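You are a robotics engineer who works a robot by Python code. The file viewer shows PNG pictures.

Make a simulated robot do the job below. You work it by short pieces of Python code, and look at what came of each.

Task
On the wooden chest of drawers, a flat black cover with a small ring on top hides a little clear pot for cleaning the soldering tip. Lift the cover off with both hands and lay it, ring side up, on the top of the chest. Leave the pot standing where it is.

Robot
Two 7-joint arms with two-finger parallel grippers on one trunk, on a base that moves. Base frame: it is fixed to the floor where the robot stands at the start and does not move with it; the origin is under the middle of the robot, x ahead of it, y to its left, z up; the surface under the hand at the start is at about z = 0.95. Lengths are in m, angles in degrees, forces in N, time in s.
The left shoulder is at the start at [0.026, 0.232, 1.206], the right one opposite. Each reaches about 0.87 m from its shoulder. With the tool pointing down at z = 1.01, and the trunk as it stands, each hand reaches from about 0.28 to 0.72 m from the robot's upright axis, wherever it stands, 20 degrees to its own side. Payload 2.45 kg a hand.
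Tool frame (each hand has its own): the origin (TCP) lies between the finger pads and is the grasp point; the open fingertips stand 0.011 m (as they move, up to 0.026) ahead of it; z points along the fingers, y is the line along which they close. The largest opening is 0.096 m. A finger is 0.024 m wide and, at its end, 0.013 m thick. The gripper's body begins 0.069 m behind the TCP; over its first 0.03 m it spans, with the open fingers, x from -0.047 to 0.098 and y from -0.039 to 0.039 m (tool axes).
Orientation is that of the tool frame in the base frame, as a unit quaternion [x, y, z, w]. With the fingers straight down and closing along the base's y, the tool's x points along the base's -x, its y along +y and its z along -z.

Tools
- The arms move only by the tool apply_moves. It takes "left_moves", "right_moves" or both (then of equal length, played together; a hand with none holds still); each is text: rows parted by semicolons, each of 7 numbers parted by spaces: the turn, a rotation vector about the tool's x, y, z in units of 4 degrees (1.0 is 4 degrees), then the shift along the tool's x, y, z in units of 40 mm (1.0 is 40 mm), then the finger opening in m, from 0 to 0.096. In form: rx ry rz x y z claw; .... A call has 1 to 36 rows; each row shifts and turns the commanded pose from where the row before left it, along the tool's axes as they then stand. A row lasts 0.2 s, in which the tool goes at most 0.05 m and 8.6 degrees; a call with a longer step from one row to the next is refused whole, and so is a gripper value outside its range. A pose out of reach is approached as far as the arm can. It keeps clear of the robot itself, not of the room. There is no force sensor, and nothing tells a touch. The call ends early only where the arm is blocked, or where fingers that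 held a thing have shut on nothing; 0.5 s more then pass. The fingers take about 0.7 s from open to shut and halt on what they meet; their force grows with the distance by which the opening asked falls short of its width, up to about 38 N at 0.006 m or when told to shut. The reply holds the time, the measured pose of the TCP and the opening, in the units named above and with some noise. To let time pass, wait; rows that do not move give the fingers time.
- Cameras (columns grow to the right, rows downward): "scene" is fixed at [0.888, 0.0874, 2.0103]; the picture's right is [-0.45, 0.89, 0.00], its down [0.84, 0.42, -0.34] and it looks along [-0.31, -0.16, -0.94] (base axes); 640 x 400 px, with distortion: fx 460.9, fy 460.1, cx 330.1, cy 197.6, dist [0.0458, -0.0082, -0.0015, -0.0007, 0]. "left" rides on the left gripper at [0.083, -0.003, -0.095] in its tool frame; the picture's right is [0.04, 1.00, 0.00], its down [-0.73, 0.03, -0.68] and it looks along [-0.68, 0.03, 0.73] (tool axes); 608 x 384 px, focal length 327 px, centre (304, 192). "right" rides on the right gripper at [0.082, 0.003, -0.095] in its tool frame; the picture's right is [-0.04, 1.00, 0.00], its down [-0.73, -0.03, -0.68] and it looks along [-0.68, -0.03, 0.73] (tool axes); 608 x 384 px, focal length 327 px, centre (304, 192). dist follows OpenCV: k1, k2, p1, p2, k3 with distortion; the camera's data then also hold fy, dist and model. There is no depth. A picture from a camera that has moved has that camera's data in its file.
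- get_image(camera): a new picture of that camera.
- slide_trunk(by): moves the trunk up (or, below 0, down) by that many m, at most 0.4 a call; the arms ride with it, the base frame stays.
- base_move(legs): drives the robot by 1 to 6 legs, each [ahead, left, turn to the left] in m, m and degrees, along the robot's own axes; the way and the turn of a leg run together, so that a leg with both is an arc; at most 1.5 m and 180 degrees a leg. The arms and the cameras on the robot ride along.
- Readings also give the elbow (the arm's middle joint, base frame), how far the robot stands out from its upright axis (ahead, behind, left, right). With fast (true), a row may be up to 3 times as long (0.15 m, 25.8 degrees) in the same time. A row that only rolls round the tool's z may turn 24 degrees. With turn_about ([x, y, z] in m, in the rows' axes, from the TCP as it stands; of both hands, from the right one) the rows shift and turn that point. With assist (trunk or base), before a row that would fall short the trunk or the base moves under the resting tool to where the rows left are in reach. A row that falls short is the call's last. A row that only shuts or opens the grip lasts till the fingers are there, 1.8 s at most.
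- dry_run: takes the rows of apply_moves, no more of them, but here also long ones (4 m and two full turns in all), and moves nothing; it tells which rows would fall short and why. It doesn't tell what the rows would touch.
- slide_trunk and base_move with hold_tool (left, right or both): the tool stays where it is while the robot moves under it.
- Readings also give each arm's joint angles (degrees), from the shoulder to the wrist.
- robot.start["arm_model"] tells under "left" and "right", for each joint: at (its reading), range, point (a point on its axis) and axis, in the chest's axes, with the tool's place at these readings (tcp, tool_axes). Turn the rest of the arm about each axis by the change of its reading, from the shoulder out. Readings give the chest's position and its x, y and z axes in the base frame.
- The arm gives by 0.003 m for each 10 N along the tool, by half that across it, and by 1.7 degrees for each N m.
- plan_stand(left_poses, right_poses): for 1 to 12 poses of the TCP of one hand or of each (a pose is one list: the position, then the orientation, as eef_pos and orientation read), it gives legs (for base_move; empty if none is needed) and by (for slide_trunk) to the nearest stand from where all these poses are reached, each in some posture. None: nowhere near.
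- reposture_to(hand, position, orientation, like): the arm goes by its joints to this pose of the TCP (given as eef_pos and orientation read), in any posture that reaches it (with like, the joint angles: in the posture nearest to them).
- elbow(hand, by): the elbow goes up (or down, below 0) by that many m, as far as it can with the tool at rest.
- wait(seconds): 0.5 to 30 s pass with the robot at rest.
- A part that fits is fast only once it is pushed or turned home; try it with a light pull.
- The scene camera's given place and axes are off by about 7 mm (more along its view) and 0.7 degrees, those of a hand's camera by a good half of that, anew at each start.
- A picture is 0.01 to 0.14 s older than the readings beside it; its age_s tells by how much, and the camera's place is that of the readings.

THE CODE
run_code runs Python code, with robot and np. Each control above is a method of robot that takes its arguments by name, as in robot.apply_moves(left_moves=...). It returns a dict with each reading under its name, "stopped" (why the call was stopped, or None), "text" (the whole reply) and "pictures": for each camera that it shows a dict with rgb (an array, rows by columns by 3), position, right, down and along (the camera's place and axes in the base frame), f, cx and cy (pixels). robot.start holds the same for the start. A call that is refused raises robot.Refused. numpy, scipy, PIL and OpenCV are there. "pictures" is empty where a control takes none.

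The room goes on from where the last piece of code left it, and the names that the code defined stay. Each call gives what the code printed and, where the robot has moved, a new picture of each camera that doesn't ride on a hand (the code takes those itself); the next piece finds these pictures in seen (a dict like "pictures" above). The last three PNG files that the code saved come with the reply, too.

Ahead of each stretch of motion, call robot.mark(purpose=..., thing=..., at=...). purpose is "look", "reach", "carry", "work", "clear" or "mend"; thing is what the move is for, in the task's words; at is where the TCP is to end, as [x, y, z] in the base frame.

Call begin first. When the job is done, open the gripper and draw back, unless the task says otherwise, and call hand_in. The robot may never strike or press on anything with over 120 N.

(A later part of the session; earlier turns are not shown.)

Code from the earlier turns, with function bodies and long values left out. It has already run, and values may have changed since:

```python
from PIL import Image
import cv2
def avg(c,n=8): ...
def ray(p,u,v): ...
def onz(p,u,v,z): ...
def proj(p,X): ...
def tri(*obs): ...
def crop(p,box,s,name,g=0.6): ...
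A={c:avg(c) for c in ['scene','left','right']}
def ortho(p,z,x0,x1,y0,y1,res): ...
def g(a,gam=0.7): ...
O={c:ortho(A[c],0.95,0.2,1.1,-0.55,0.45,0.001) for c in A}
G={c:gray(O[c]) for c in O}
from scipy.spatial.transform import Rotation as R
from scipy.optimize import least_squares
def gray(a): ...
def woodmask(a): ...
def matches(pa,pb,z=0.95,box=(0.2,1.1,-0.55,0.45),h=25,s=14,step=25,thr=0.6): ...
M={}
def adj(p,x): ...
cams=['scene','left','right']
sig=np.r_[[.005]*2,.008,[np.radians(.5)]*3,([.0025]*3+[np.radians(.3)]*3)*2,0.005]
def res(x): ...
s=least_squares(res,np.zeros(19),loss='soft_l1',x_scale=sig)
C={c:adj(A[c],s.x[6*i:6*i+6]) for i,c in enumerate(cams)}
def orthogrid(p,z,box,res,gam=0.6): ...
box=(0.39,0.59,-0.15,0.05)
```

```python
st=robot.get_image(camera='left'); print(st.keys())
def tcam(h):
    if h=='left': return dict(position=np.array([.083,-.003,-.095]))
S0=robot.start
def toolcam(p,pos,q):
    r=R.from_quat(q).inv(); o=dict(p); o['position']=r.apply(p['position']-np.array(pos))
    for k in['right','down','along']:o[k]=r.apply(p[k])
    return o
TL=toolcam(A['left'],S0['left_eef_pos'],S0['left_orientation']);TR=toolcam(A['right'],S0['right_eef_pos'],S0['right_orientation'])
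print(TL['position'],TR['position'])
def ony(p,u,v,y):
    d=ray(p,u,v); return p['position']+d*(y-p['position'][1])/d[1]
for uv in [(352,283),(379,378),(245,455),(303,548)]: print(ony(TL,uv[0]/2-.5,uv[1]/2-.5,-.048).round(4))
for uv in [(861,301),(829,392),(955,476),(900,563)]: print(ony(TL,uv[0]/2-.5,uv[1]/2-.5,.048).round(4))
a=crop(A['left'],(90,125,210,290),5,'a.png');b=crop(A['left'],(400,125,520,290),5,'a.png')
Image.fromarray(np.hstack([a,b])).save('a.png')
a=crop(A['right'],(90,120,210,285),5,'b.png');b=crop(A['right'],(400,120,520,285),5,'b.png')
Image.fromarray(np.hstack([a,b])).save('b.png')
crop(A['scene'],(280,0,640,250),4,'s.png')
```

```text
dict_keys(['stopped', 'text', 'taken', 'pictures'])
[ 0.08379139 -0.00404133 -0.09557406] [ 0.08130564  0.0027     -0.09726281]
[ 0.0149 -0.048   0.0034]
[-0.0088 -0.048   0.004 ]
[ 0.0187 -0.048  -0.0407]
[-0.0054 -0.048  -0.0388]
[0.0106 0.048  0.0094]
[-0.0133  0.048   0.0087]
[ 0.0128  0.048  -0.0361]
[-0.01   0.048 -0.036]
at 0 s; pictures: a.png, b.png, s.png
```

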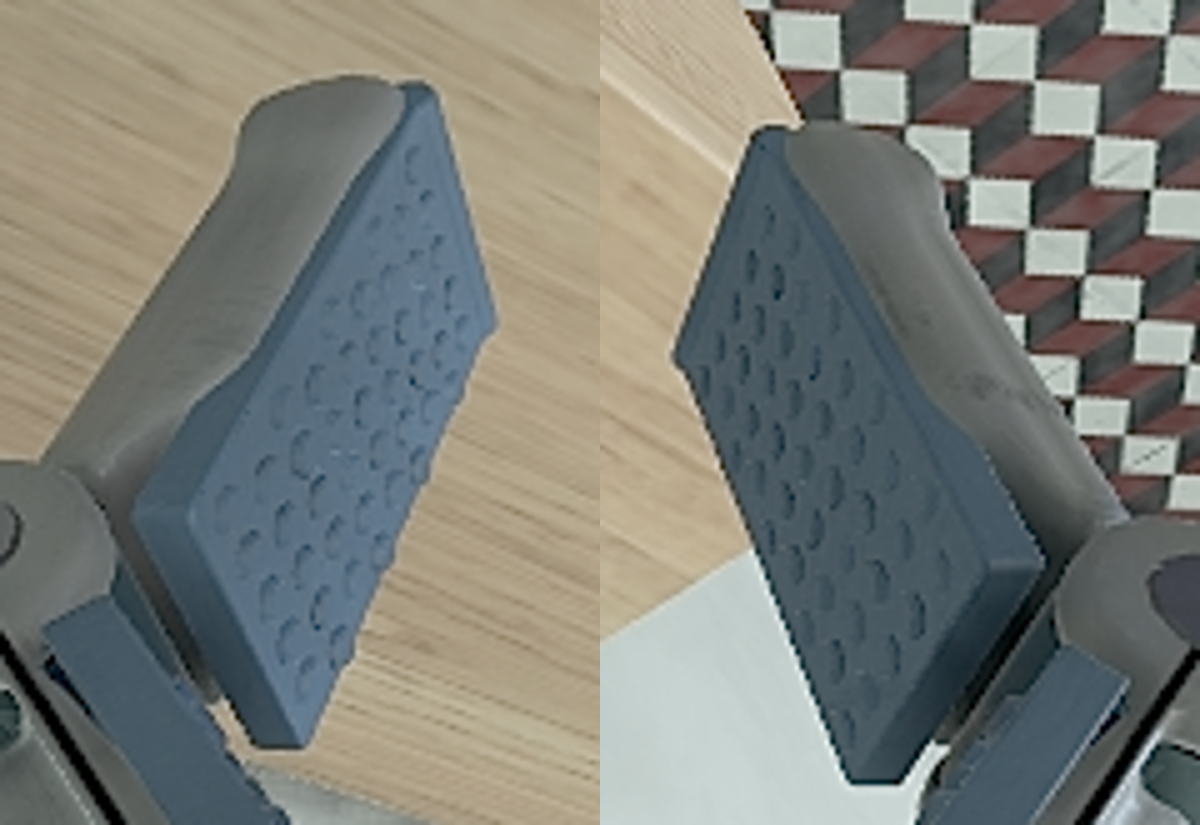

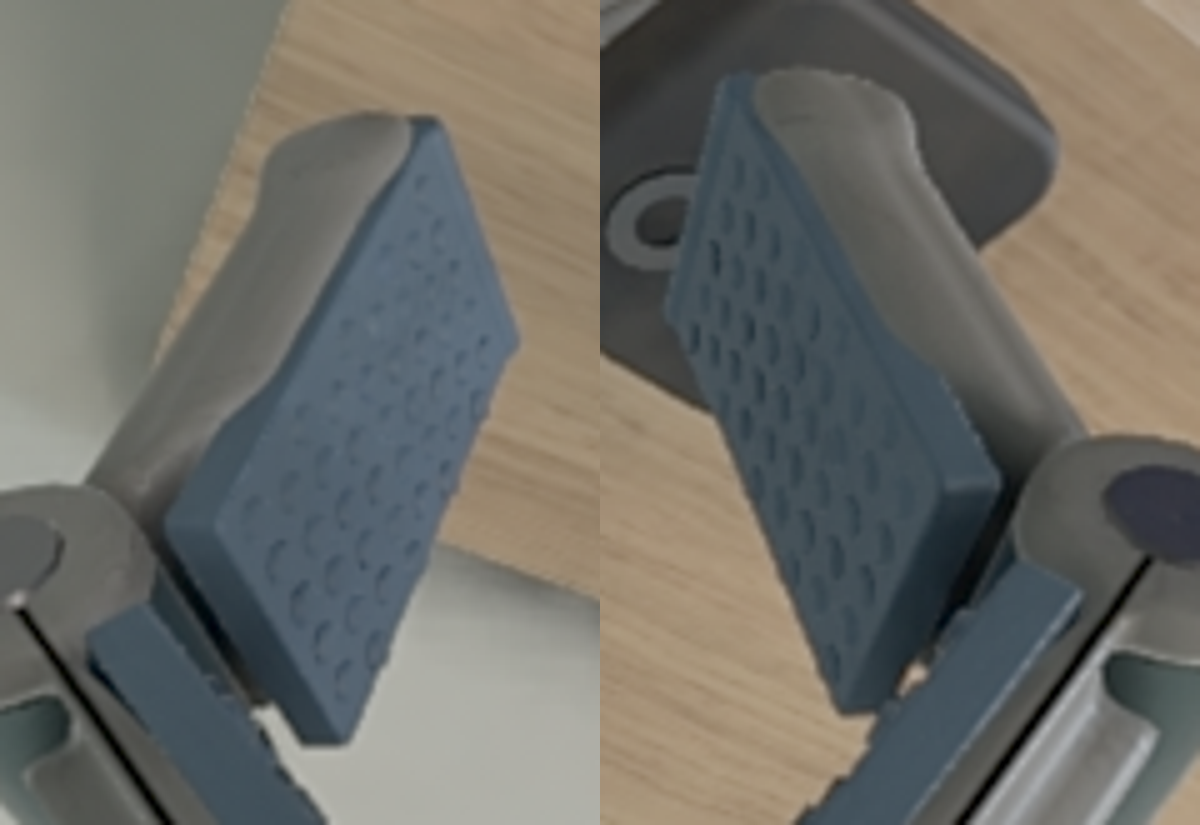

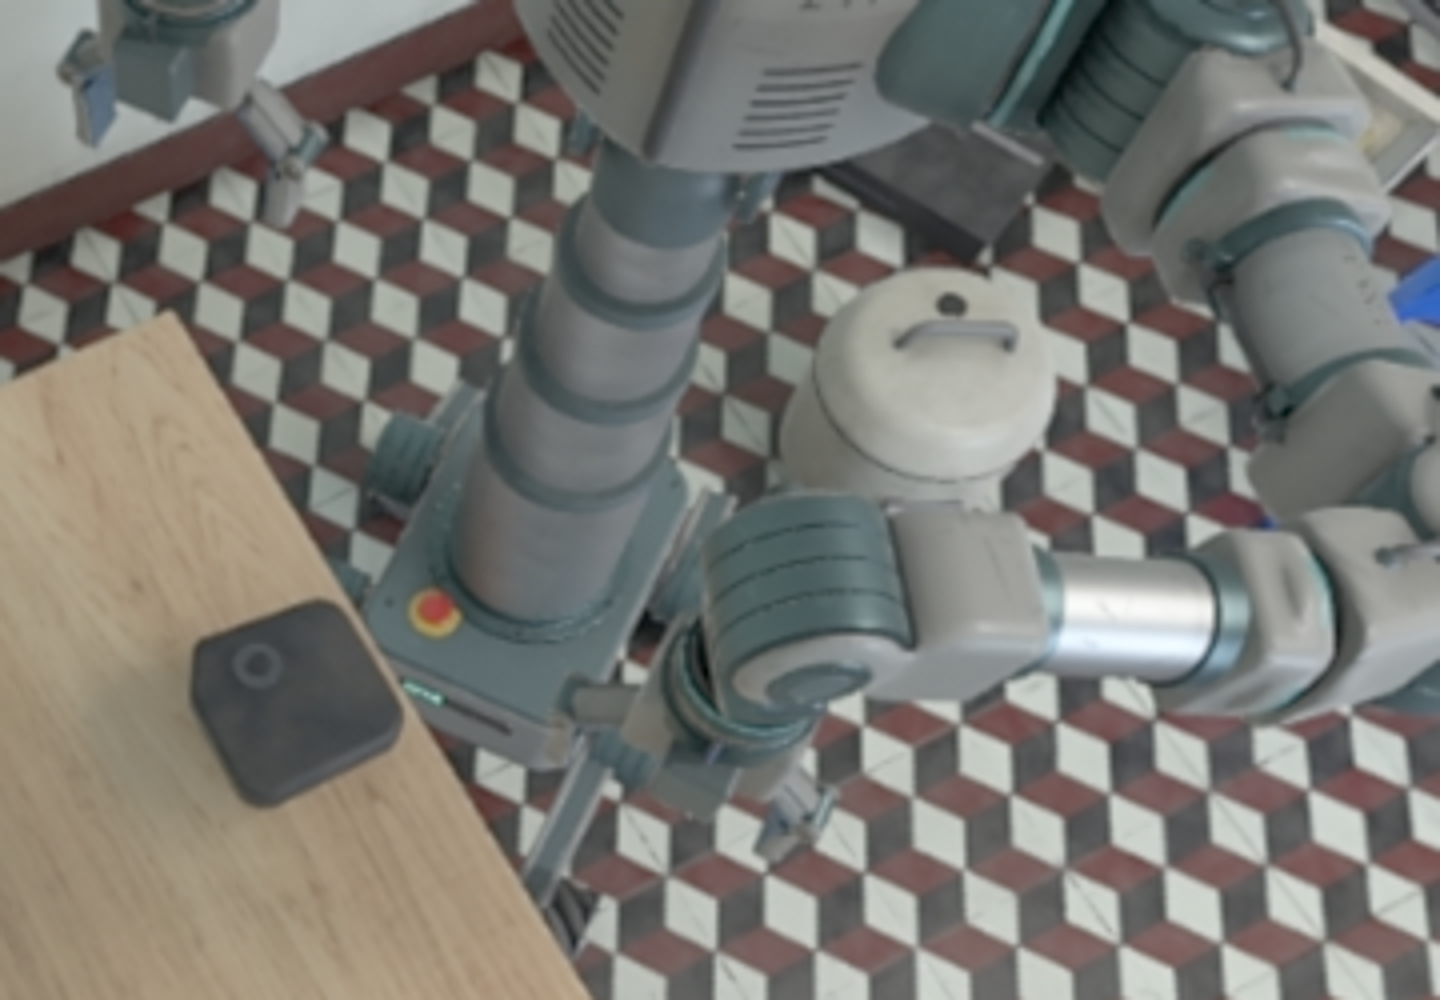

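```python
from scipy.ndimage import map_coordinates
def outline(angs,ds,rs,c0,n=10):
    pts=[]
    k=len(angs)
    for i in range(k):
        j=(i+1)%k
        n1=np.array([np.cos(angs[i]),np.sin(angs[i])]);n2=np.array([np.cos(angs[j]),np.sin(angs[j])])
        c=np.linalg.solve(np.array([n1,n2]),[ds[i]-rs[i],ds[j]-rs[i]])
        da=(angs[j]-angs[i])%(2*np.pi)
        for t in np.linspace(angs[i],angs[i]+da,n): pts.append(np.r_[c0+c+rs[i]*np.array([np.cos(t),np.sin(t)]),np.cos(t),np.sin(t)])
    return np.array(pts)
c0=np.array([0.492,-0.054])
# sides CCW: S4,S3,S2,S1,S5
m0=np.r_[np.radians([-133,-65,-35,55,145]),[.05,.054,.052,.05,.05],[.008,.008,.018,.018,.018],0.999,1.023,0.004]
def model(m):
    o=outline(m[:5],m[5:10],m[10:15],c0);z0,z1,rf=m[15:18]
    L=[np.c_[o[:,:2],np.full(len(o),z0)]]
    for t in np.linspace(0,np.pi/2,4): L.append(np.c_[o[:,:2]-o[:,2:]*rf*(1-np.cos(t)),np.full(len(o),z1-rf+rf*np.sin(t))])
    return np.array(L)
def hull(p,m):
    uv=proj(p,model(m).reshape(-1,3));from scipy.spatial import ConvexHull
    h=ConvexHull(uv);return uv[h.vertices],h.equations
def edgepts(p,m,w=5,step=1.5):
    V,_=hull(p,m);V=np.vstack([V,V[:1]]);sl=np.r_[0,np.cumsum(np.linalg.norm(np.diff(V,axis=0),axis=1))]
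    f=lambda s:np.array([np.interp(s%sl[-1],sl,V[:,k]) for k in(0,1)])
    out=[];im=p['rgb'].astype(float)
    for s in np.arange(0,sl[-1],step):
        q=f(s);t=f(s+1)-f(s-1);t/=np.linalg.norm(t);n=np.array([t[1],-t[0]])
        ts=np.arange(-w,w+.01,.2);Q=q+ts[:,None]*n
        if Q.min()<1 or Q[:,0].max()>im.shape[1]-2 or Q[:,1].max()>im.shape[0]-2: continue
        v=np.stack([map_coordinates(im[...,k],[Q[:,1],Q[:,0]],order=1) for k in range(3)],1)
        i_,o_=v[:5].mean(0),v[-5:].mean(0)
        if not(o_[0]>o_[2]*1.25 and o_[0]>65 and i_[0]<55 and abs(i_[2]-i_[0])<14): continue
        gr=np.gradient(cv2.GaussianBlur(v[:,:1],(0,0),3)[:,0]);k=gr.argmax()
        if k<5 or k>len(ts)-6: continue
        out.append(Q[k])
    return np.array(out)
msig=np.r_[[.2]*5,[.02]*5,[.006]*5,.02,.02,.002]
def fitm(views,m):
    for it in range(3):
        E=[edgepts(p,m) for p in views]
        def r(x):
            o=[]
            for p,e in zip(views,E):
                _,eq=hull(p,x);o.append((e@eq[:,:2].T+eq[:,2]).max(1)/0.4)
            return np.r_[np.concatenate(o),(x-m0)/msig]
        s=least_squares(r,m,loss='soft_l1',x_scale=msig,diff_step=1e-5);m=s.x
    return m,E,s
m1,E,s_=fitm([C[c] for c in cams],m0)
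print(np.degrees(m1[:5]).round(1),m1[5:].round(4),np.std(s_.fun))
def overlay(p,m,box,s,pts=None,extra=[]):
    a=np.array(crop(p,box,s,'/tmp/t.png')).copy()
    T=lambda uv:np.round((uv-np.array(box[:2])+.5)*s).astype(np.int32)
    Lm=model(m)
    for k,col in((0,(255,0,0)),(1,(255,255,0)),(4,(0,255,0))): cv2.polylines(a,[T(proj(p,Lm[k]))],True,col,1)
    for e in extra: cv2.polylines(a,[T(proj(p,e))],True,(255,0,255),1)
    if pts is not None:
        for q in T(pts): cv2.circle(a,tuple(int(x) for x in q),2,(0,255,255),-1)
    return Image.fromarray(a)
overlay(C['scene'],m1,(310,130,400,220),10,E[0]).save('s.png')
overlay(C['left'],m1,(0,0,150,130),7,E[1]).save('left.png')
overlay(C['right'],m1,(360,90,510,220),7,E[2]).save('right.png')
```

```text
[-131.6  -66.4  -37.3   54.7  144.8] [0.0542 0.0588 0.0519 0.0512 0.0559 0.0128 0.0068 0.0194 0.02   0.0202
 0.9992 1.025  0.0097] 0.49405971905593127
at 0 s; pictures: left.png, t.png, right.png
```

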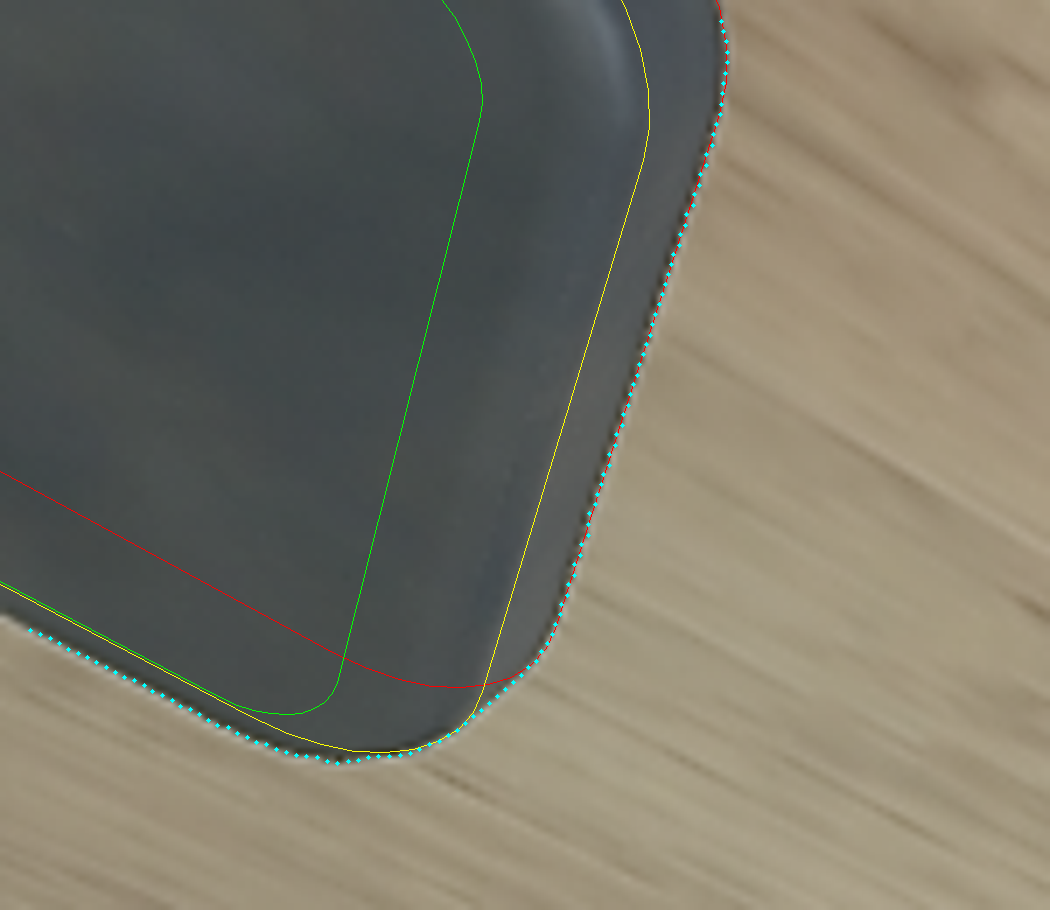

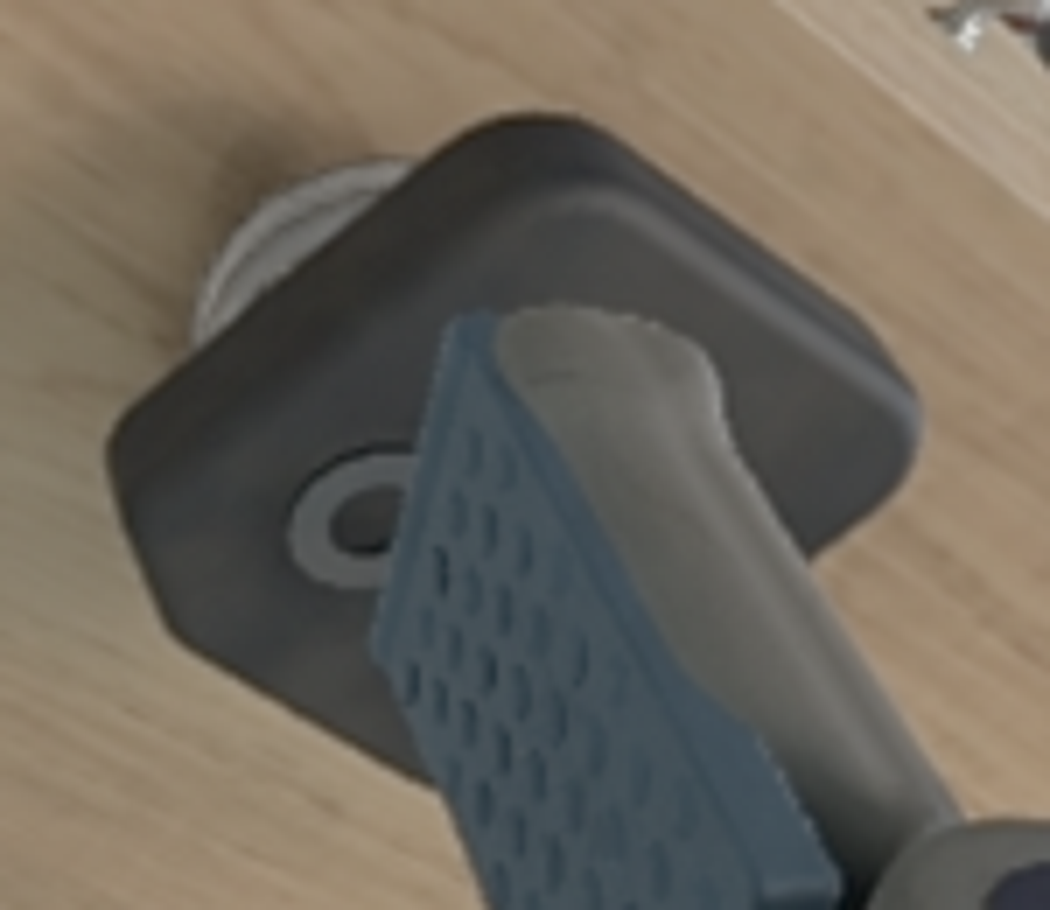

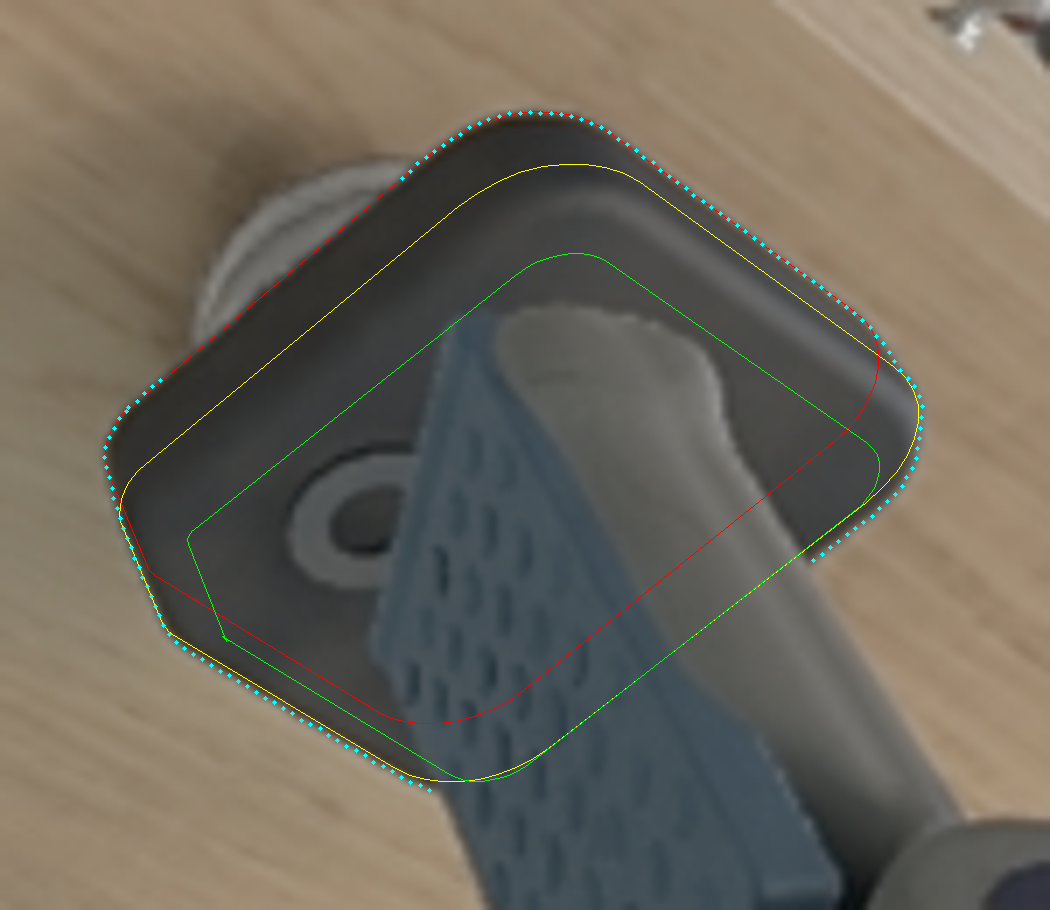

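```python
def tipz(w): 
    L=0.07; s1=np.sqrt(L*L-(L-.015)**2); s=s1-(0.048-w/2); return 0.026-(L-np.sqrt(L*L-s*s))
def corner(m,i,j):
    n=np.array([[np.cos(m[k]),np.sin(m[k])] for k in(i,j)]);c=c0+np.linalg.solve(n,[m[5+i],m[5+j]])
    b=n.sum(0);b/=np.linalg.norm(b);return c,b,np.arccos(b@n[0])
def grasp(m,i,j,w,zc,t):
    c,b,ha=corner(m,i,j); q=c-b*w/2*np.tan(ha); t=np.radians(t)
    inn=np.r_[-b,0];z=inn*np.sin(t)+np.array([0,0,-np.cos(t)]);x=inn*np.cos(t)+np.array([0,0,np.sin(t)])
    r=R.from_matrix(np.c_[x,np.cross(z,x),z])
    return np.r_[q,zc]-0.0115*x-(tipz(w)-.0005)*z,r,q
c,b,ha=corner(m1,0,2);v,_,_=corner(m1,1,2);print('min right opening',2*abs(np.cross(np.r_[b,0],np.r_[v-c,0])[2]))
wL,wR,TILT=0.046,0.070,30
GL=grasp(m1,3,4,wL,1.012,TILT);GR=grasp(m1,0,2,wR,1.012,TILT)
print(GL[0],GL[2],GR[0],GR[2],np.linalg.norm(GL[0]-GR[0]))
cmd={h:(np.array(S0[h+'_eef_pos']),R.from_quat(S0[h+'_orientation'])) for h in('left','right')}
def rows(start,poses):
    p,r=start;o=[]
    for P_,R_,w in poses:
        o.append(' '.join('%.5f'%v for v in np.r_[np.degrees((r.inv()*R_).as_rotvec())/4,r.inv().apply(P_-p)/.04,w]));p,r=P_,R_
    return '; '.join(o)
sh=np.array([0.135,0.045,0])
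def seq(G,w):
    p,r=G[:2];z=r.apply([0,0,1]);up=np.array([0,0,1.])
    return [(p-.04*z,r,w+.022),(p,r,w+.022),(p,r,w),(p+.045*up,r,w),(p+.045*up+sh,r,w),(p-.05*up+sh,r,w),(p-.05*up+sh-.1*z,r,w+.022)]
for T in (20,25,30,35):
    GL=grasp(m1,3,4,wL,1.012,T);GR=grasp(m1,0,2,wR,1.012,T)
    d=robot.dry_run(left_moves=rows(cmd['left'],seq(GL,wL)),right_moves=rows(cmd['right'],seq(GR,wR)));print(T,d['text'])
```

```text
min right opening 0.041863532870238
[0.47615161 0.01857107 1.0262251 ] [ 0.47979395 -0.00260996] [ 0.4961901  -0.11344586  1.0223596 ] [ 0.49432646 -0.09427606] 0.13358500572749862
20 every row is in reach
25 every row is in reach
30 every row is in reach
35 every row is in reach
at 0 s; pictures: scene
```

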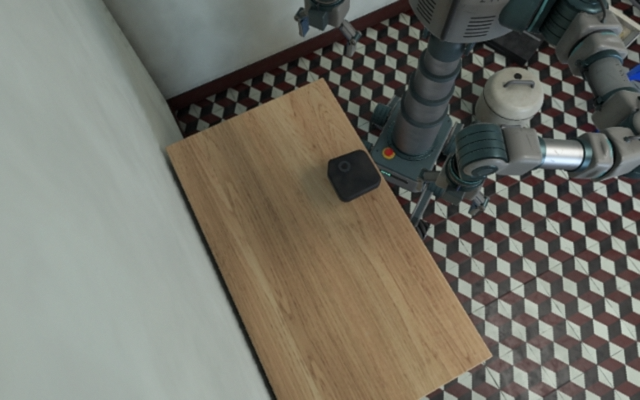

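```python
wL,wR=0.046,0.060
for T in (0,10,14,17,20):
    GL=grasp(m1,3,4,wL,1.012,T);GR=grasp(m1,0,2,wR,1.012,T)
    d=robot.dry_run(left_moves=rows(cmd['left'],seq(GL,wL)),right_moves=rows(cmd['right'],seq(GR,wR)));print(T,d['text'])
for T in (20,22,25,30):
    GL=grasp(m1,3,4,wL,1.012,T);GR=grasp(m1,0,2,wR,1.012,T)
    print(T,[round((GL[0]+GL[1].apply(q))[1]-(GR[0]+GR[1].apply(q))[1],4) for q in([.098,0,-.069],[.098,0,-.099],[.11,0,-.11])])
print(d.keys())
# pad corners (tip+x, tip-x, base+x, base-x) for both fingers
def px(b,u,v): return (b[0]+u/5-.5,b[1]+v/5-.5)
PADS={'left':[px((90,125),*q) for q in[(433,84),(499,328),(186,510),(303,748)]]+[px((400,125),q[0]-600,q[1]) for q in[(754,128),(671,358),(990,562),(900,785)]],
'right':[px((90,120),*q) for q in[(440,117),(523,345),(213,528),(348,744)]]+[px((400,120),q[0]-600,q[1]) for q in[(720,74),(662,313),(945,490),(838,714)]]}
for h,T_ in(('left',TL),('right',TR)):
    print(h);print(np.array([ony(T_,*uv,-.048 if i<4 else .048) for i,uv in enumerate(PADS[h])]).round(4))
```

```text
0 every row is in reach
10 every row is in reach
14 every row is in reach
17 every row is in reach
20 every row is in reach
20 [np.float64(-0.0024), np.float64(0.0179), np.float64(0.0031)]
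22 [np.float64(0.0056), np.float64(0.0279), np.float64(0.014)]
25 [np.float64(0.0179), np.float64(0.043), np.float64(0.0306)]
30 [np.float64(0.0387), np.float64(0.0684), np.float64(0.0587)]
dict_keys(['stopped', 'text', 'every row is in reach', 'pictures'])
left
[[ 0.0145 -0.048   0.0039]
 [-0.0096 -0.048   0.0038]
 [ 0.017  -0.048  -0.0391]
 [-0.005  -0.048  -0.0393]
 [ 0.0108  0.048   0.0091]
 [-0.0137  0.048   0.0087]
 [ 0.0131  0.048  -0.0362]
 [-0.0044  0.048  -0.0397]]
right
[[ 0.0133 -0.048   0.0068]
 [-0.0101 -0.048   0.007 ]
 [ 0.0148 -0.048  -0.0361]
 [-0.0068 -0.048  -0.0356]
 [ 0.0075  0.048   0.0156]
 [-0.018   0.048   0.0157]
 [ 0.0093  0.048  -0.0318]
 [-0.0142  0.048  -0.0309]]
at 0 s; pictures: scene
```

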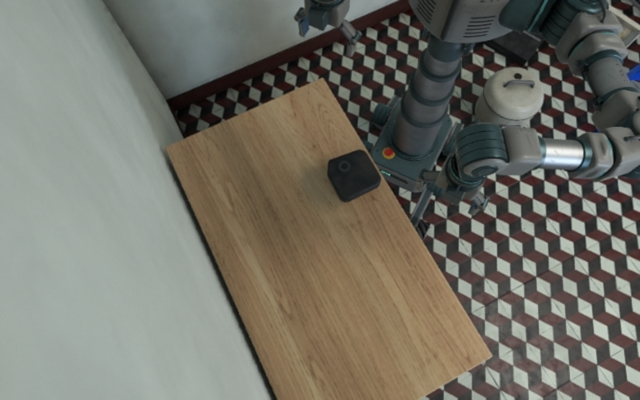

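```python
from scipy.spatial.transform import Slerp
from scipy.spatial import cKDTree
TILT=27
GL=grasp(m1,3,4,wL,1.012,TILT);GR=grasp(m1,0,2,wR,1.012,TILT)
ease=lambda s:0.5-0.5*np.cos(np.pi*s)
def path(a,b,w0,w1,n):
    sl=Slerp([0,1],R.concatenate([a[1],b[1]]))
    return [(a[0]+(b[0]-a[0])*e,sl(e),w0+(w1-w0)*e) for e in ease(np.arange(1,n+1)/n)]
pre=lambda G,d=.05:(G[0]-d*G[1].apply([0,0,1]),G[1])
PL=path(cmd['left'],pre(GL),.096,wL+.022,22);PR=path(cmd['right'],pre(GR),.096,wR+.022,22)
B=np.array([[x,y,z] for x in np.linspace(-.05,.1,16) for y in np.linspace(-.045,.045,10) for z in np.linspace(-.069,-.13,7)])
print(min(cKDTree(a[0]+a[1].apply(B)).query(b[0]+b[1].apply(B))[0].min() for a,b in zip(PL,PR)))
def go(PL,PR):
    r=robot.apply_moves(left_moves=rows(cmd['left'],PL),right_moves=rows(cmd['right'],PR))
    print(r['text'])
    for h,P_ in(('left',PL),('right',PR)):
        cmd[h]=P_[-1][:2]
        print(h,'err mm',((np.array(r[h+'_eef_pos'])-cmd[h][0])*1e3).round(1),'deg',np.degrees((R.from_quat(r[h+'_orientation'])*cmd[h][1].inv()).as_rotvec()).round(2))
    return r
print(robot.dry_run(left_moves=rows(cmd['left'],PL),right_moves=rows(cmd['right'],PR))['text'])
robot.mark(purpose='reach',thing='flat black cover',at=[float(v) for v in GR[0]])
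r1=go(PL,PR)
A1={c:avg(c) for c in cams}
crop(A1['scene'],(240,60,480,280),4,'s.png')
for c in('left','right'):crop(A1[c],(0,0,608,384),2,c+'.png',0.75)
```

```text
0.06519970560159721
every row is in reach
time_s: 5.5
left_eef_pos: [0.47, 0.0412, 1.074]
left_orientation: [0.741, -0.628, 0.182, 0.151]
left_gripper_width: 0.0691
left_joint angles: [99.2, 38.4, -90.3, 108.2, -78.2, 65.4, -11.6]
left_elbow: [0.31, 0.4211, 1.2462]
right_eef_pos: [0.4975, -0.1408, 1.0716]
right_orientation: [0.653, 0.72, 0.158, -0.174]
right_gripper_width: 0.0829
right_joint angles: [96.8, 46.8, -88.6, 98.2, -66.8, 75.2, -45.8]
right_elbow: [0.2819, -0.4619, 1.229]
left joints allow a turn about the tool's z of: [160.0, -220.0]
right joints allow a turn about the tool's z of: [240.0, -130.0]
trunk travel left (down, up): [-0.373, 0.193]
robot x, y, heading: [0.0035, -0.0041, 0.1]
stands out: [0.562, 0.291, 0.484, 0.532]
chest position: [0.0108, -0.0006, 1.2058]
chest axes: [[0.9995, 0.0, -0.0328], [0.0, 1.0, 0.0005], [0.0328, -0.0005, 0.9995]]
left err mm [-2.4  1.   2.1] deg [-0.31 -0.33 -0.25]
right err mm [-1.4  1.   1.8] deg [0.19 0.   0.03]
at 6 s; pictures: scene, s.png, left.png, right.png
```

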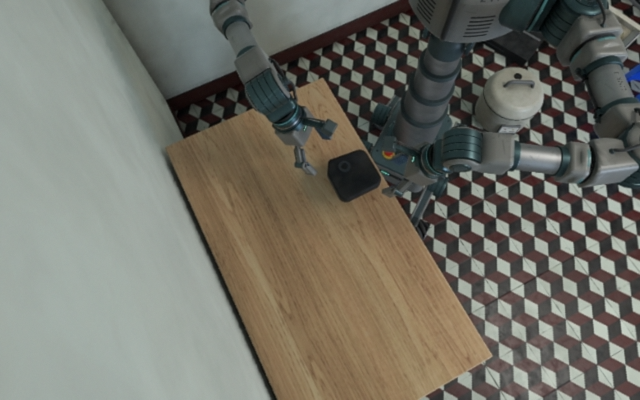

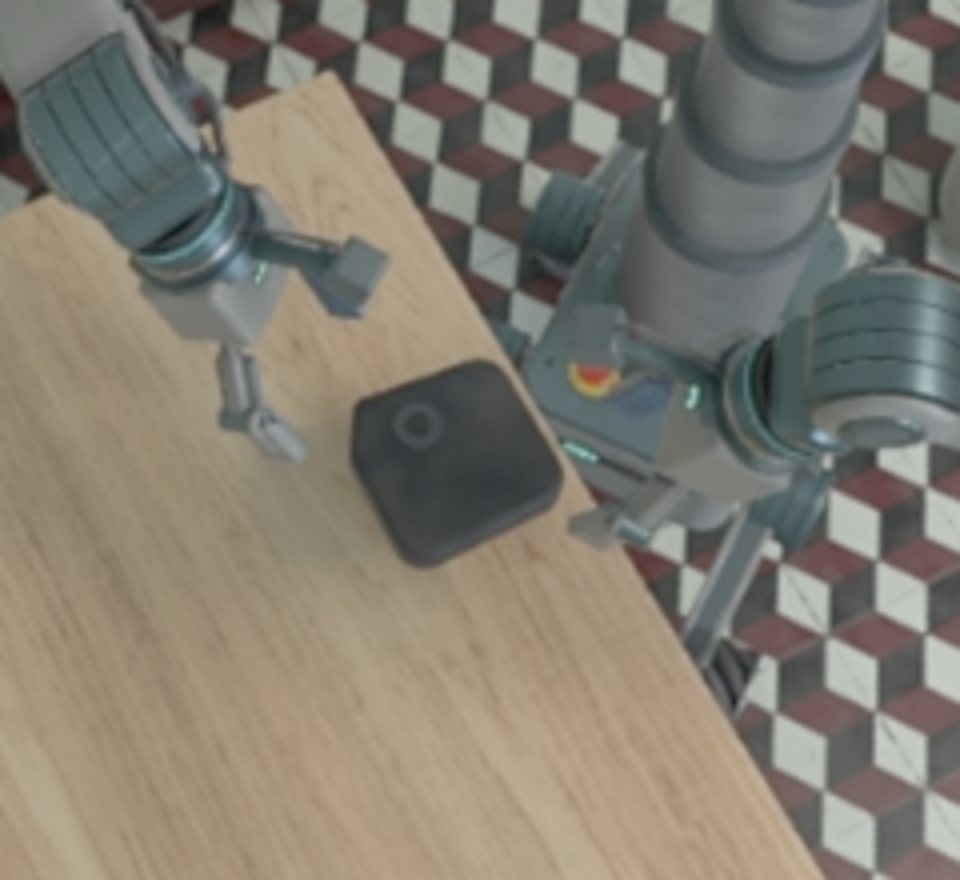

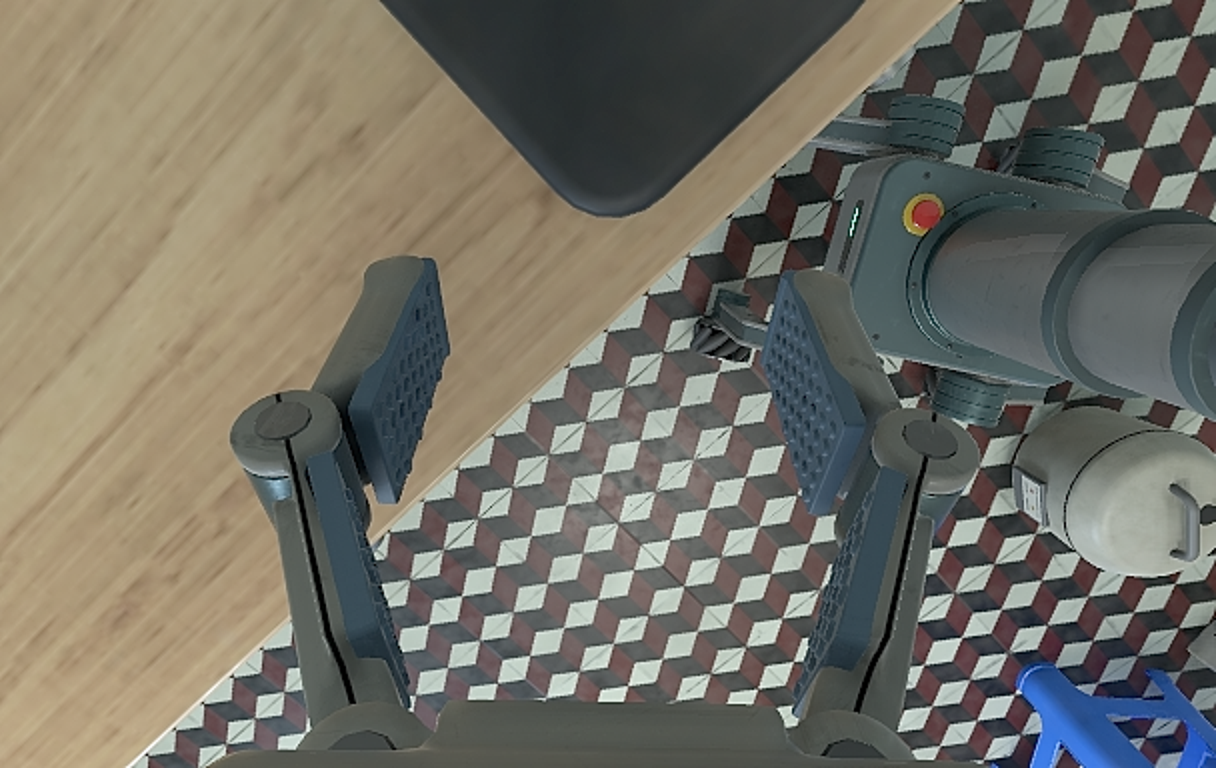

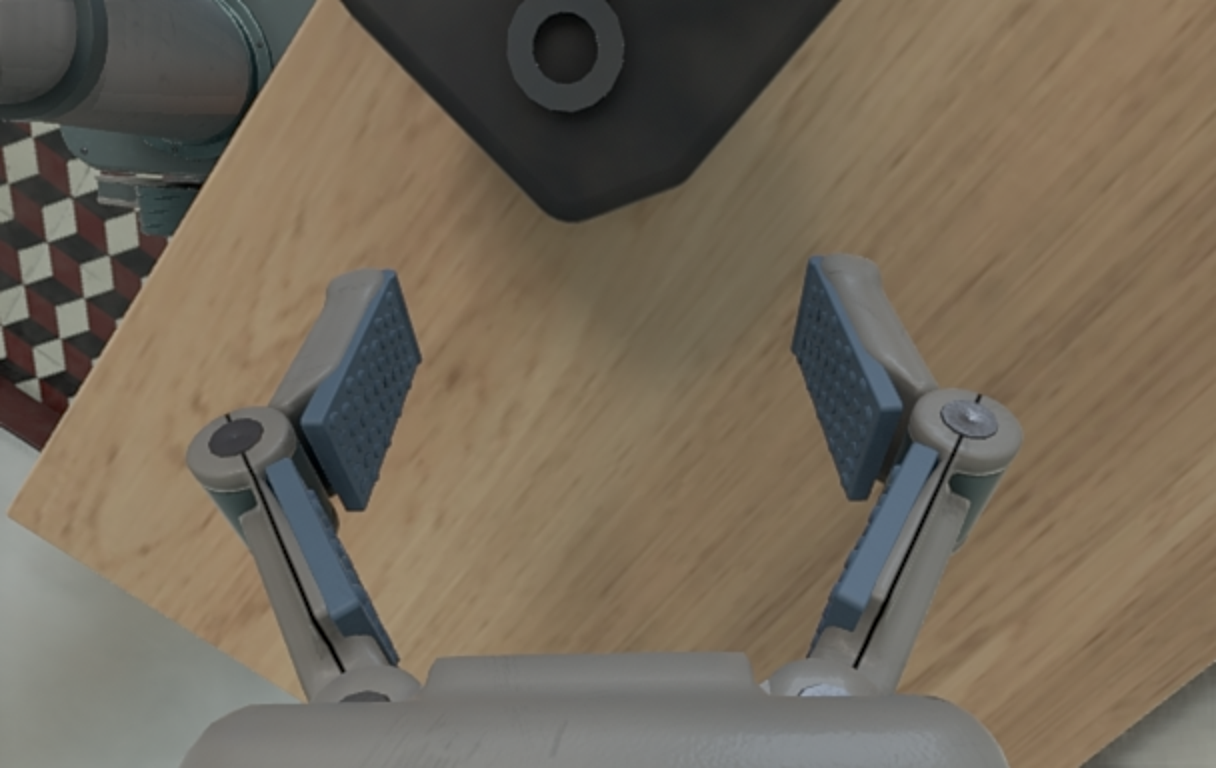

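```python
for h in('left','right'):
    ps=[robot.get_image(camera=h)['pictures'][h] for i in range(12)]
    print(np.std([p['position'] for p in ps],0),np.mean([p['position'] for p in ps],0)-A1[h]['position'],np.std([p['along'] for p in ps],0))
    for p,r_ in((A[h],S0),(A1[h],r1)):
        T_=toolcam(p,r_[h+'_eef_pos'],r_[h+'_orientation']);print(h,*[T_[k].round(4) for k in('position','right','down','along')])
a=crop(A1['left'],(160,115,245,260),7,'a.png');b=crop(A1['left'],(365,115,450,260),7,'a.png')
Image.fromarray(np.hstack([a,b])).save('a.png')
a=crop(A1['right'],(140,115,225,260),7,'b.png');b=crop(A1['right'],(380,115,465,260),7,'b.png')
Image.fromarray(np.hstack([a,b])).save('b.png')
```

```text
[0.00000000e+00 0.00000000e+00 2.22044605e-16] [0. 0. 0.] [0.00000000e+00 5.55111512e-17 3.33066907e-16]
left [ 0.0838 -0.004  -0.0956] [0.0395 0.9992 0.0018] [-0.7312  0.0301 -0.6815] [-0.681   0.0256  0.7318]
left [ 0.0837 -0.0027 -0.0958] [0.0395 0.9992 0.0022] [-0.7323  0.0304 -0.6802] [-0.6799  0.0254  0.733 ]
[1.66533454e-16 0.00000000e+00 2.22044605e-16] [-5.55111512e-17 -1.38777878e-17 -2.22044605e-16] [0.00000000e+00 5.55111512e-17 0.00000000e+00]
right [ 0.0813  0.0027 -0.0973] [-4.060e-02  9.992e-01 -7.000e-04] [-0.7368 -0.0304 -0.6755] [-0.6748 -0.0269  0.7375]
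right [ 0.0828  0.0037 -0.095 ] [-3.980e-02  9.993e-01 -7.000e-04] [-0.7324 -0.0297 -0.6802] [-0.6796 -0.0266  0.7331]
at 6 s; pictures: a.png, b.png
```

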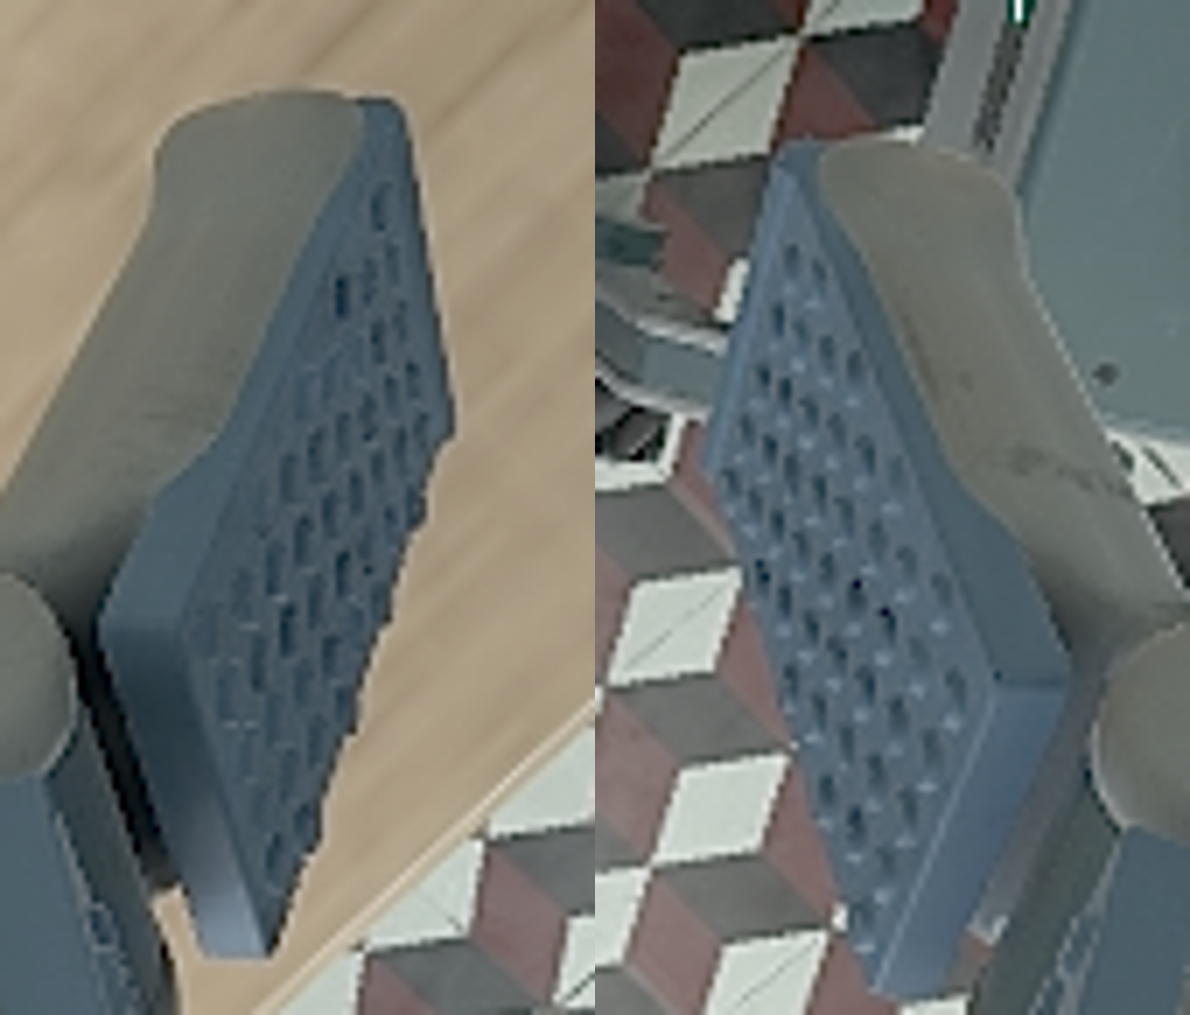

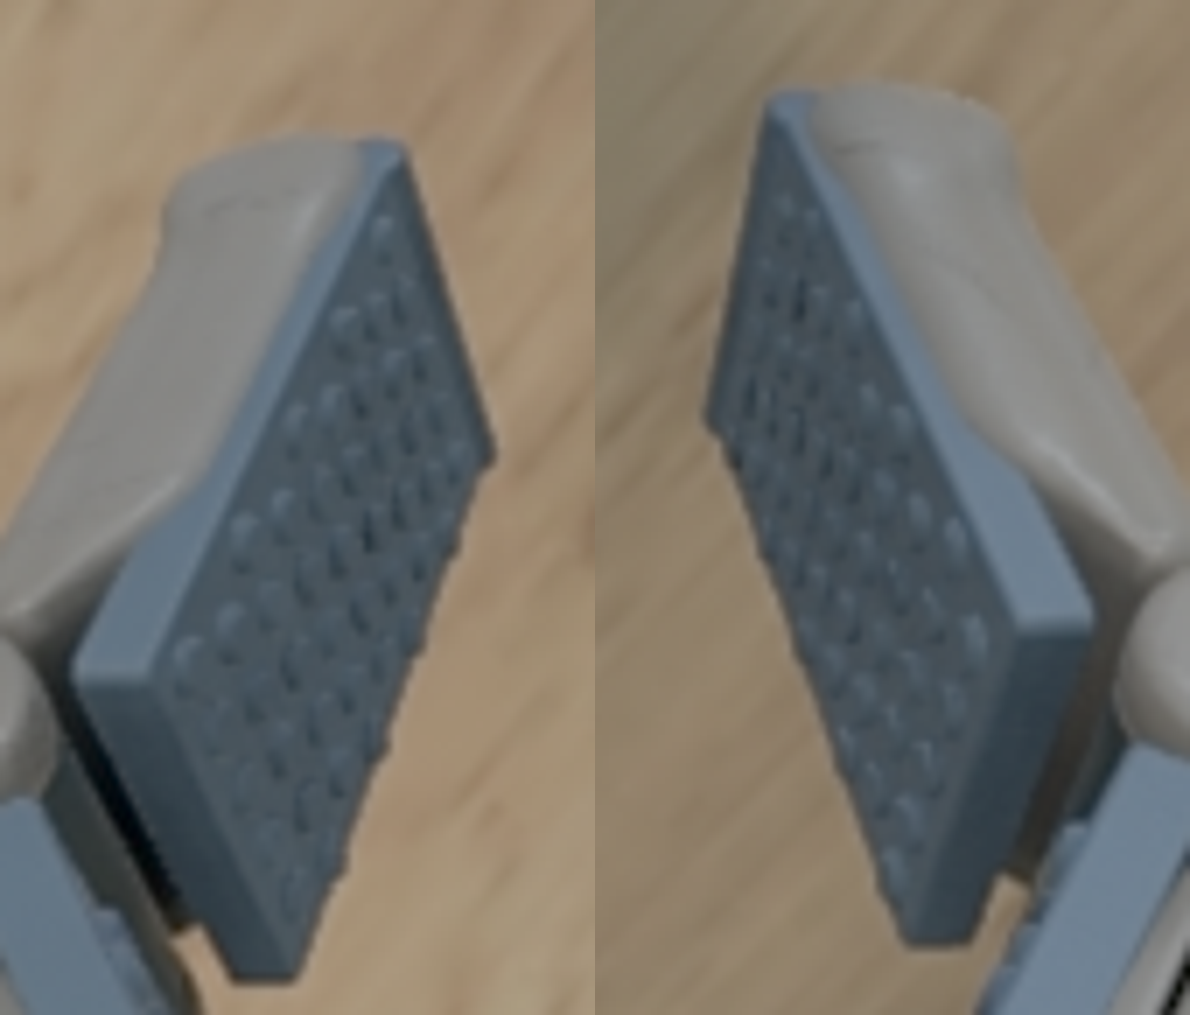

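```python
MOUNT={}
for h,sg,pos in(('left',1,[.0832,-.0032,-.0953]),('right',-1,[.082,.0032,-.0953])):
    MOUNT[h]=(np.array(pos),R.from_matrix(np.c_[[.04*sg,.9992,0],[-.7325,.0293*sg,-.680],[-.6797,.0272*sg,.733]]))
def tcp_of(h,p):
    rc=R.from_matrix(np.c_[p['right'],p['down'],p['along']]);rt=rc*MOUNT[h][1].inv()
    return p['position']-rt.apply(MOUNT[h][0]),rt
for h in('left','right'):
    t0=tcp_of(h,A[h]);t1=tcp_of(h,A1[h])
    print(h,(t0[0]-S0[h+'_eef_pos']).round(4),(t1[0]-cmd[h][0]).round(4),np.degrees((t0[1]*R.from_quat(S0[h+'_orientation']).inv()).as_rotvec()).round(2),np.degrees((t1[1]*cmd[h][1].inv()).as_rotvec()).round(2))
def px7(b,u,v): return (b[0]+u/7-.5,b[1]+v/7-.5)
PADS1={'left':[px7((160,115),*q) for q in[(405,98),(458,428),(180,627),(272,960)]]+[px7((365,115),q[0]-595,q[1]) for q in[(780,140),(699,468),(998,685),(877,998)]],
'right':[px7((140,115),*q) for q in[(404,142),(498,458),(150,682),(296,984)]]+[px7((380,115),q[0]-595,q[1]) for q in[(767,94),(702,422),(1018,634),(908,948)]]}
PADS['left'][7]=px((400,125),848-600,785)
def mkcam(p,tp,tr,mp,mr):
    q=dict(p);q['position']=tp+tr.apply(mp);Mx=(tr*mr).as_matrix();q['right'],q['down'],q['along']=Mx.T;return q
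def mount(h,x): return MOUNT[h][0]+x[:3],R.from_rotvec(x[3:6])*MOUNT[h][1]
V={'s':A['scene'],'left0':A['left'],'right0':A['right'],'left1':A1['left'],'right1':A1['right']}
MM={}
ks=list(V)
for i,a in enumerate(ks):
    for b in ks[i+1:]:
        MM[a,b]=matches(V[a],V[b],s=16,step=30,thr=.65);print(a,b,len(MM[a,b]))
def rays(p,uv):
    uv=np.asarray(uv,float)
    if 'dist' in p:
        K=np.array([[p['f'],0,p['cx']],[0,p['fy'],p['cy']],[0,0,1]]);n=cv2.undistortPoints(uv[:,None],K,np.array(p['dist']))[:,0]
    else: n=(uv-[p['cx'],p['cy']])/p['f']
    return n[:,:1]*p['right']+n[:,1:]*p['down']+p['along']
def onzs(p,uv,z):
    d=rays(p,uv);return p['position']+d*(z-p['position'][2])/d[:,2:]
# x: scene6, left6, right6, z, pads(hw,len,gap,tip96,tip83,tip69), 4 views x6
sig2=np.r_[[.005]*2,.008,[np.radians(.5)]*3,([.0025]*3+[np.radians(.3)]*3)*2,.005,.001,.003,.0005,.001,.003,.003,([.0004]*3+[np.radians(.08)]*3)*4]
def build(x):
    Cc={'s':adj(V['s'],x[:6])};mt={'left':mount('left',x[6:12]),'right':mount('right',x[12:18])}
    for i,k in enumerate(ks[1:]):
        h=k[:-1];tp,tr=tcp_of(h,V[k]);e=x[25+6*i:31+6*i]
        Cc[k]=mkcam(V[k],tp+e[:3],R.from_rotvec(e[3:])*tr,*mt[h])
    return Cc,mt
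def padpts(w,tz,hw=.012,ln=.045): return np.array([[sx*hw,sy*w/2,z] for sy in(-1,1) for z in(tz,tz-ln) for sx in(1,-1)])
def res2(x,parts=False):
    Cc,mt=build(x);z=.95+x[18];r=[];r2=[]
    for (a,b),ms in MM.items():
        if ms: r.append(((onzs(Cc[a],[m[0] for m in ms],z)-onzs(Cc[b],[m[1] for m in ms],z))[:,:2]/.0007).ravel())
    for h,PD,w,k in(('left',PADS,.096,22),('right',PADS,.096,22),('right',PADS1,.0829,23),('left',PADS1,.0691,24)):
        c=mkcam(A[h],np.zeros(3),R.identity(),*mt[h])
        r2.append(((proj(c,padpts(w+x[21],tipz(w)+x[k],.012+x[19],.045+x[20]))-np.array(PD[h]))/.6).ravel())
    if parts: return np.concatenate(r),np.concatenate(r2)
    return np.r_[np.concatenate(r+r2),x/sig2]
s2=least_squares(res2,np.zeros(49),loss='soft_l1',x_scale=sig2);X2=s2.x
print(X2[:18].reshape(3,6).round(4),X2[18:25].round(4),X2[25:].reshape(4,6).round(4),[np.std(a) for a in res2(X2,True)])
CC,MT=build(X2);ZT=.95+X2[18]
m2,E,s_=fitm([CC[k] for k in ks],m1)
print(np.degrees(m2[:5]).round(1),m2[5:].round(4),np.std(s_.fun),[len(e) for e in E])
print(tri((CC['s'],343.9,165.8),(CC['right0'],360+375/7-.5,90+520/7-.5),(CC['right1'],565.5/2-.5,48/2-.5)))
a=overlay(CC['left1'],m2,(170,0,450,130),4,E[3]);b=overlay(CC['right1'],m2,(150,0,430,130),4,E[4])
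Image.fromarray(np.vstack([a,b])).save('a.png')
```

```text
left [-0.0004 -0.001   0.0004] [-0.0026  0.0008  0.0028] [-0.1  -0.11 -0.03] [-0.28 -0.45 -0.22]
right [ 0.0001 -0.0005  0.0014] [-0.001   0.002   0.0018] [ 0.06  0.36 -0.03] [ 0.19 -0.04  0.02]
s left0 80
s right0 121
s left1 9
s right1 14
left0 right0 10
left0 left1 5
left0 right1 2
right0 left1 0
right0 right1 16
left1 right1 0
[[-0.0072  0.0007 -0.0029  0.0042 -0.0076  0.0021]
 [-0.001   0.0007  0.0024  0.0036  0.0069  0.0021]
 [ 0.0013  0.0011 -0.0012  0.0007 -0.0046 -0.0028]] [-0.0014 -0.0003 -0.0023  0.002  -0.0009 -0.0002  0.0004] [[-0.0007  0.0004  0.0003  0.0012 -0.0031 -0.0004]
 [ 0.0001  0.0003 -0.0006  0.0005 -0.001   0.0002]
 [ 0.0003 -0.0001  0.0001 -0.0001 -0.0004 -0.0006]
 [ 0.0001 -0.0008  0.0001 -0.0005  0.0005  0.0001]] [np.float64(0.2073342405797792), np.float64(2.758270571110278)]
[-131.6  -66.5  -37.    54.6  144.5] [0.0544 0.0571 0.0503 0.0509 0.0589 0.0118 0.0095 0.0192 0.0204 0.022
 0.9987 1.0248 0.0108] 0.7067161985746705 [88, 119, 141, 212, 219]
(array([ 0.48375836, -0.07715438,  1.02449454]), [np.float64(0.0002403895568323054), np.float64(0.00020357999964872936), np.float64(0.00026186202264890843)])
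at 6 s; pictures: t.png, a.png
```

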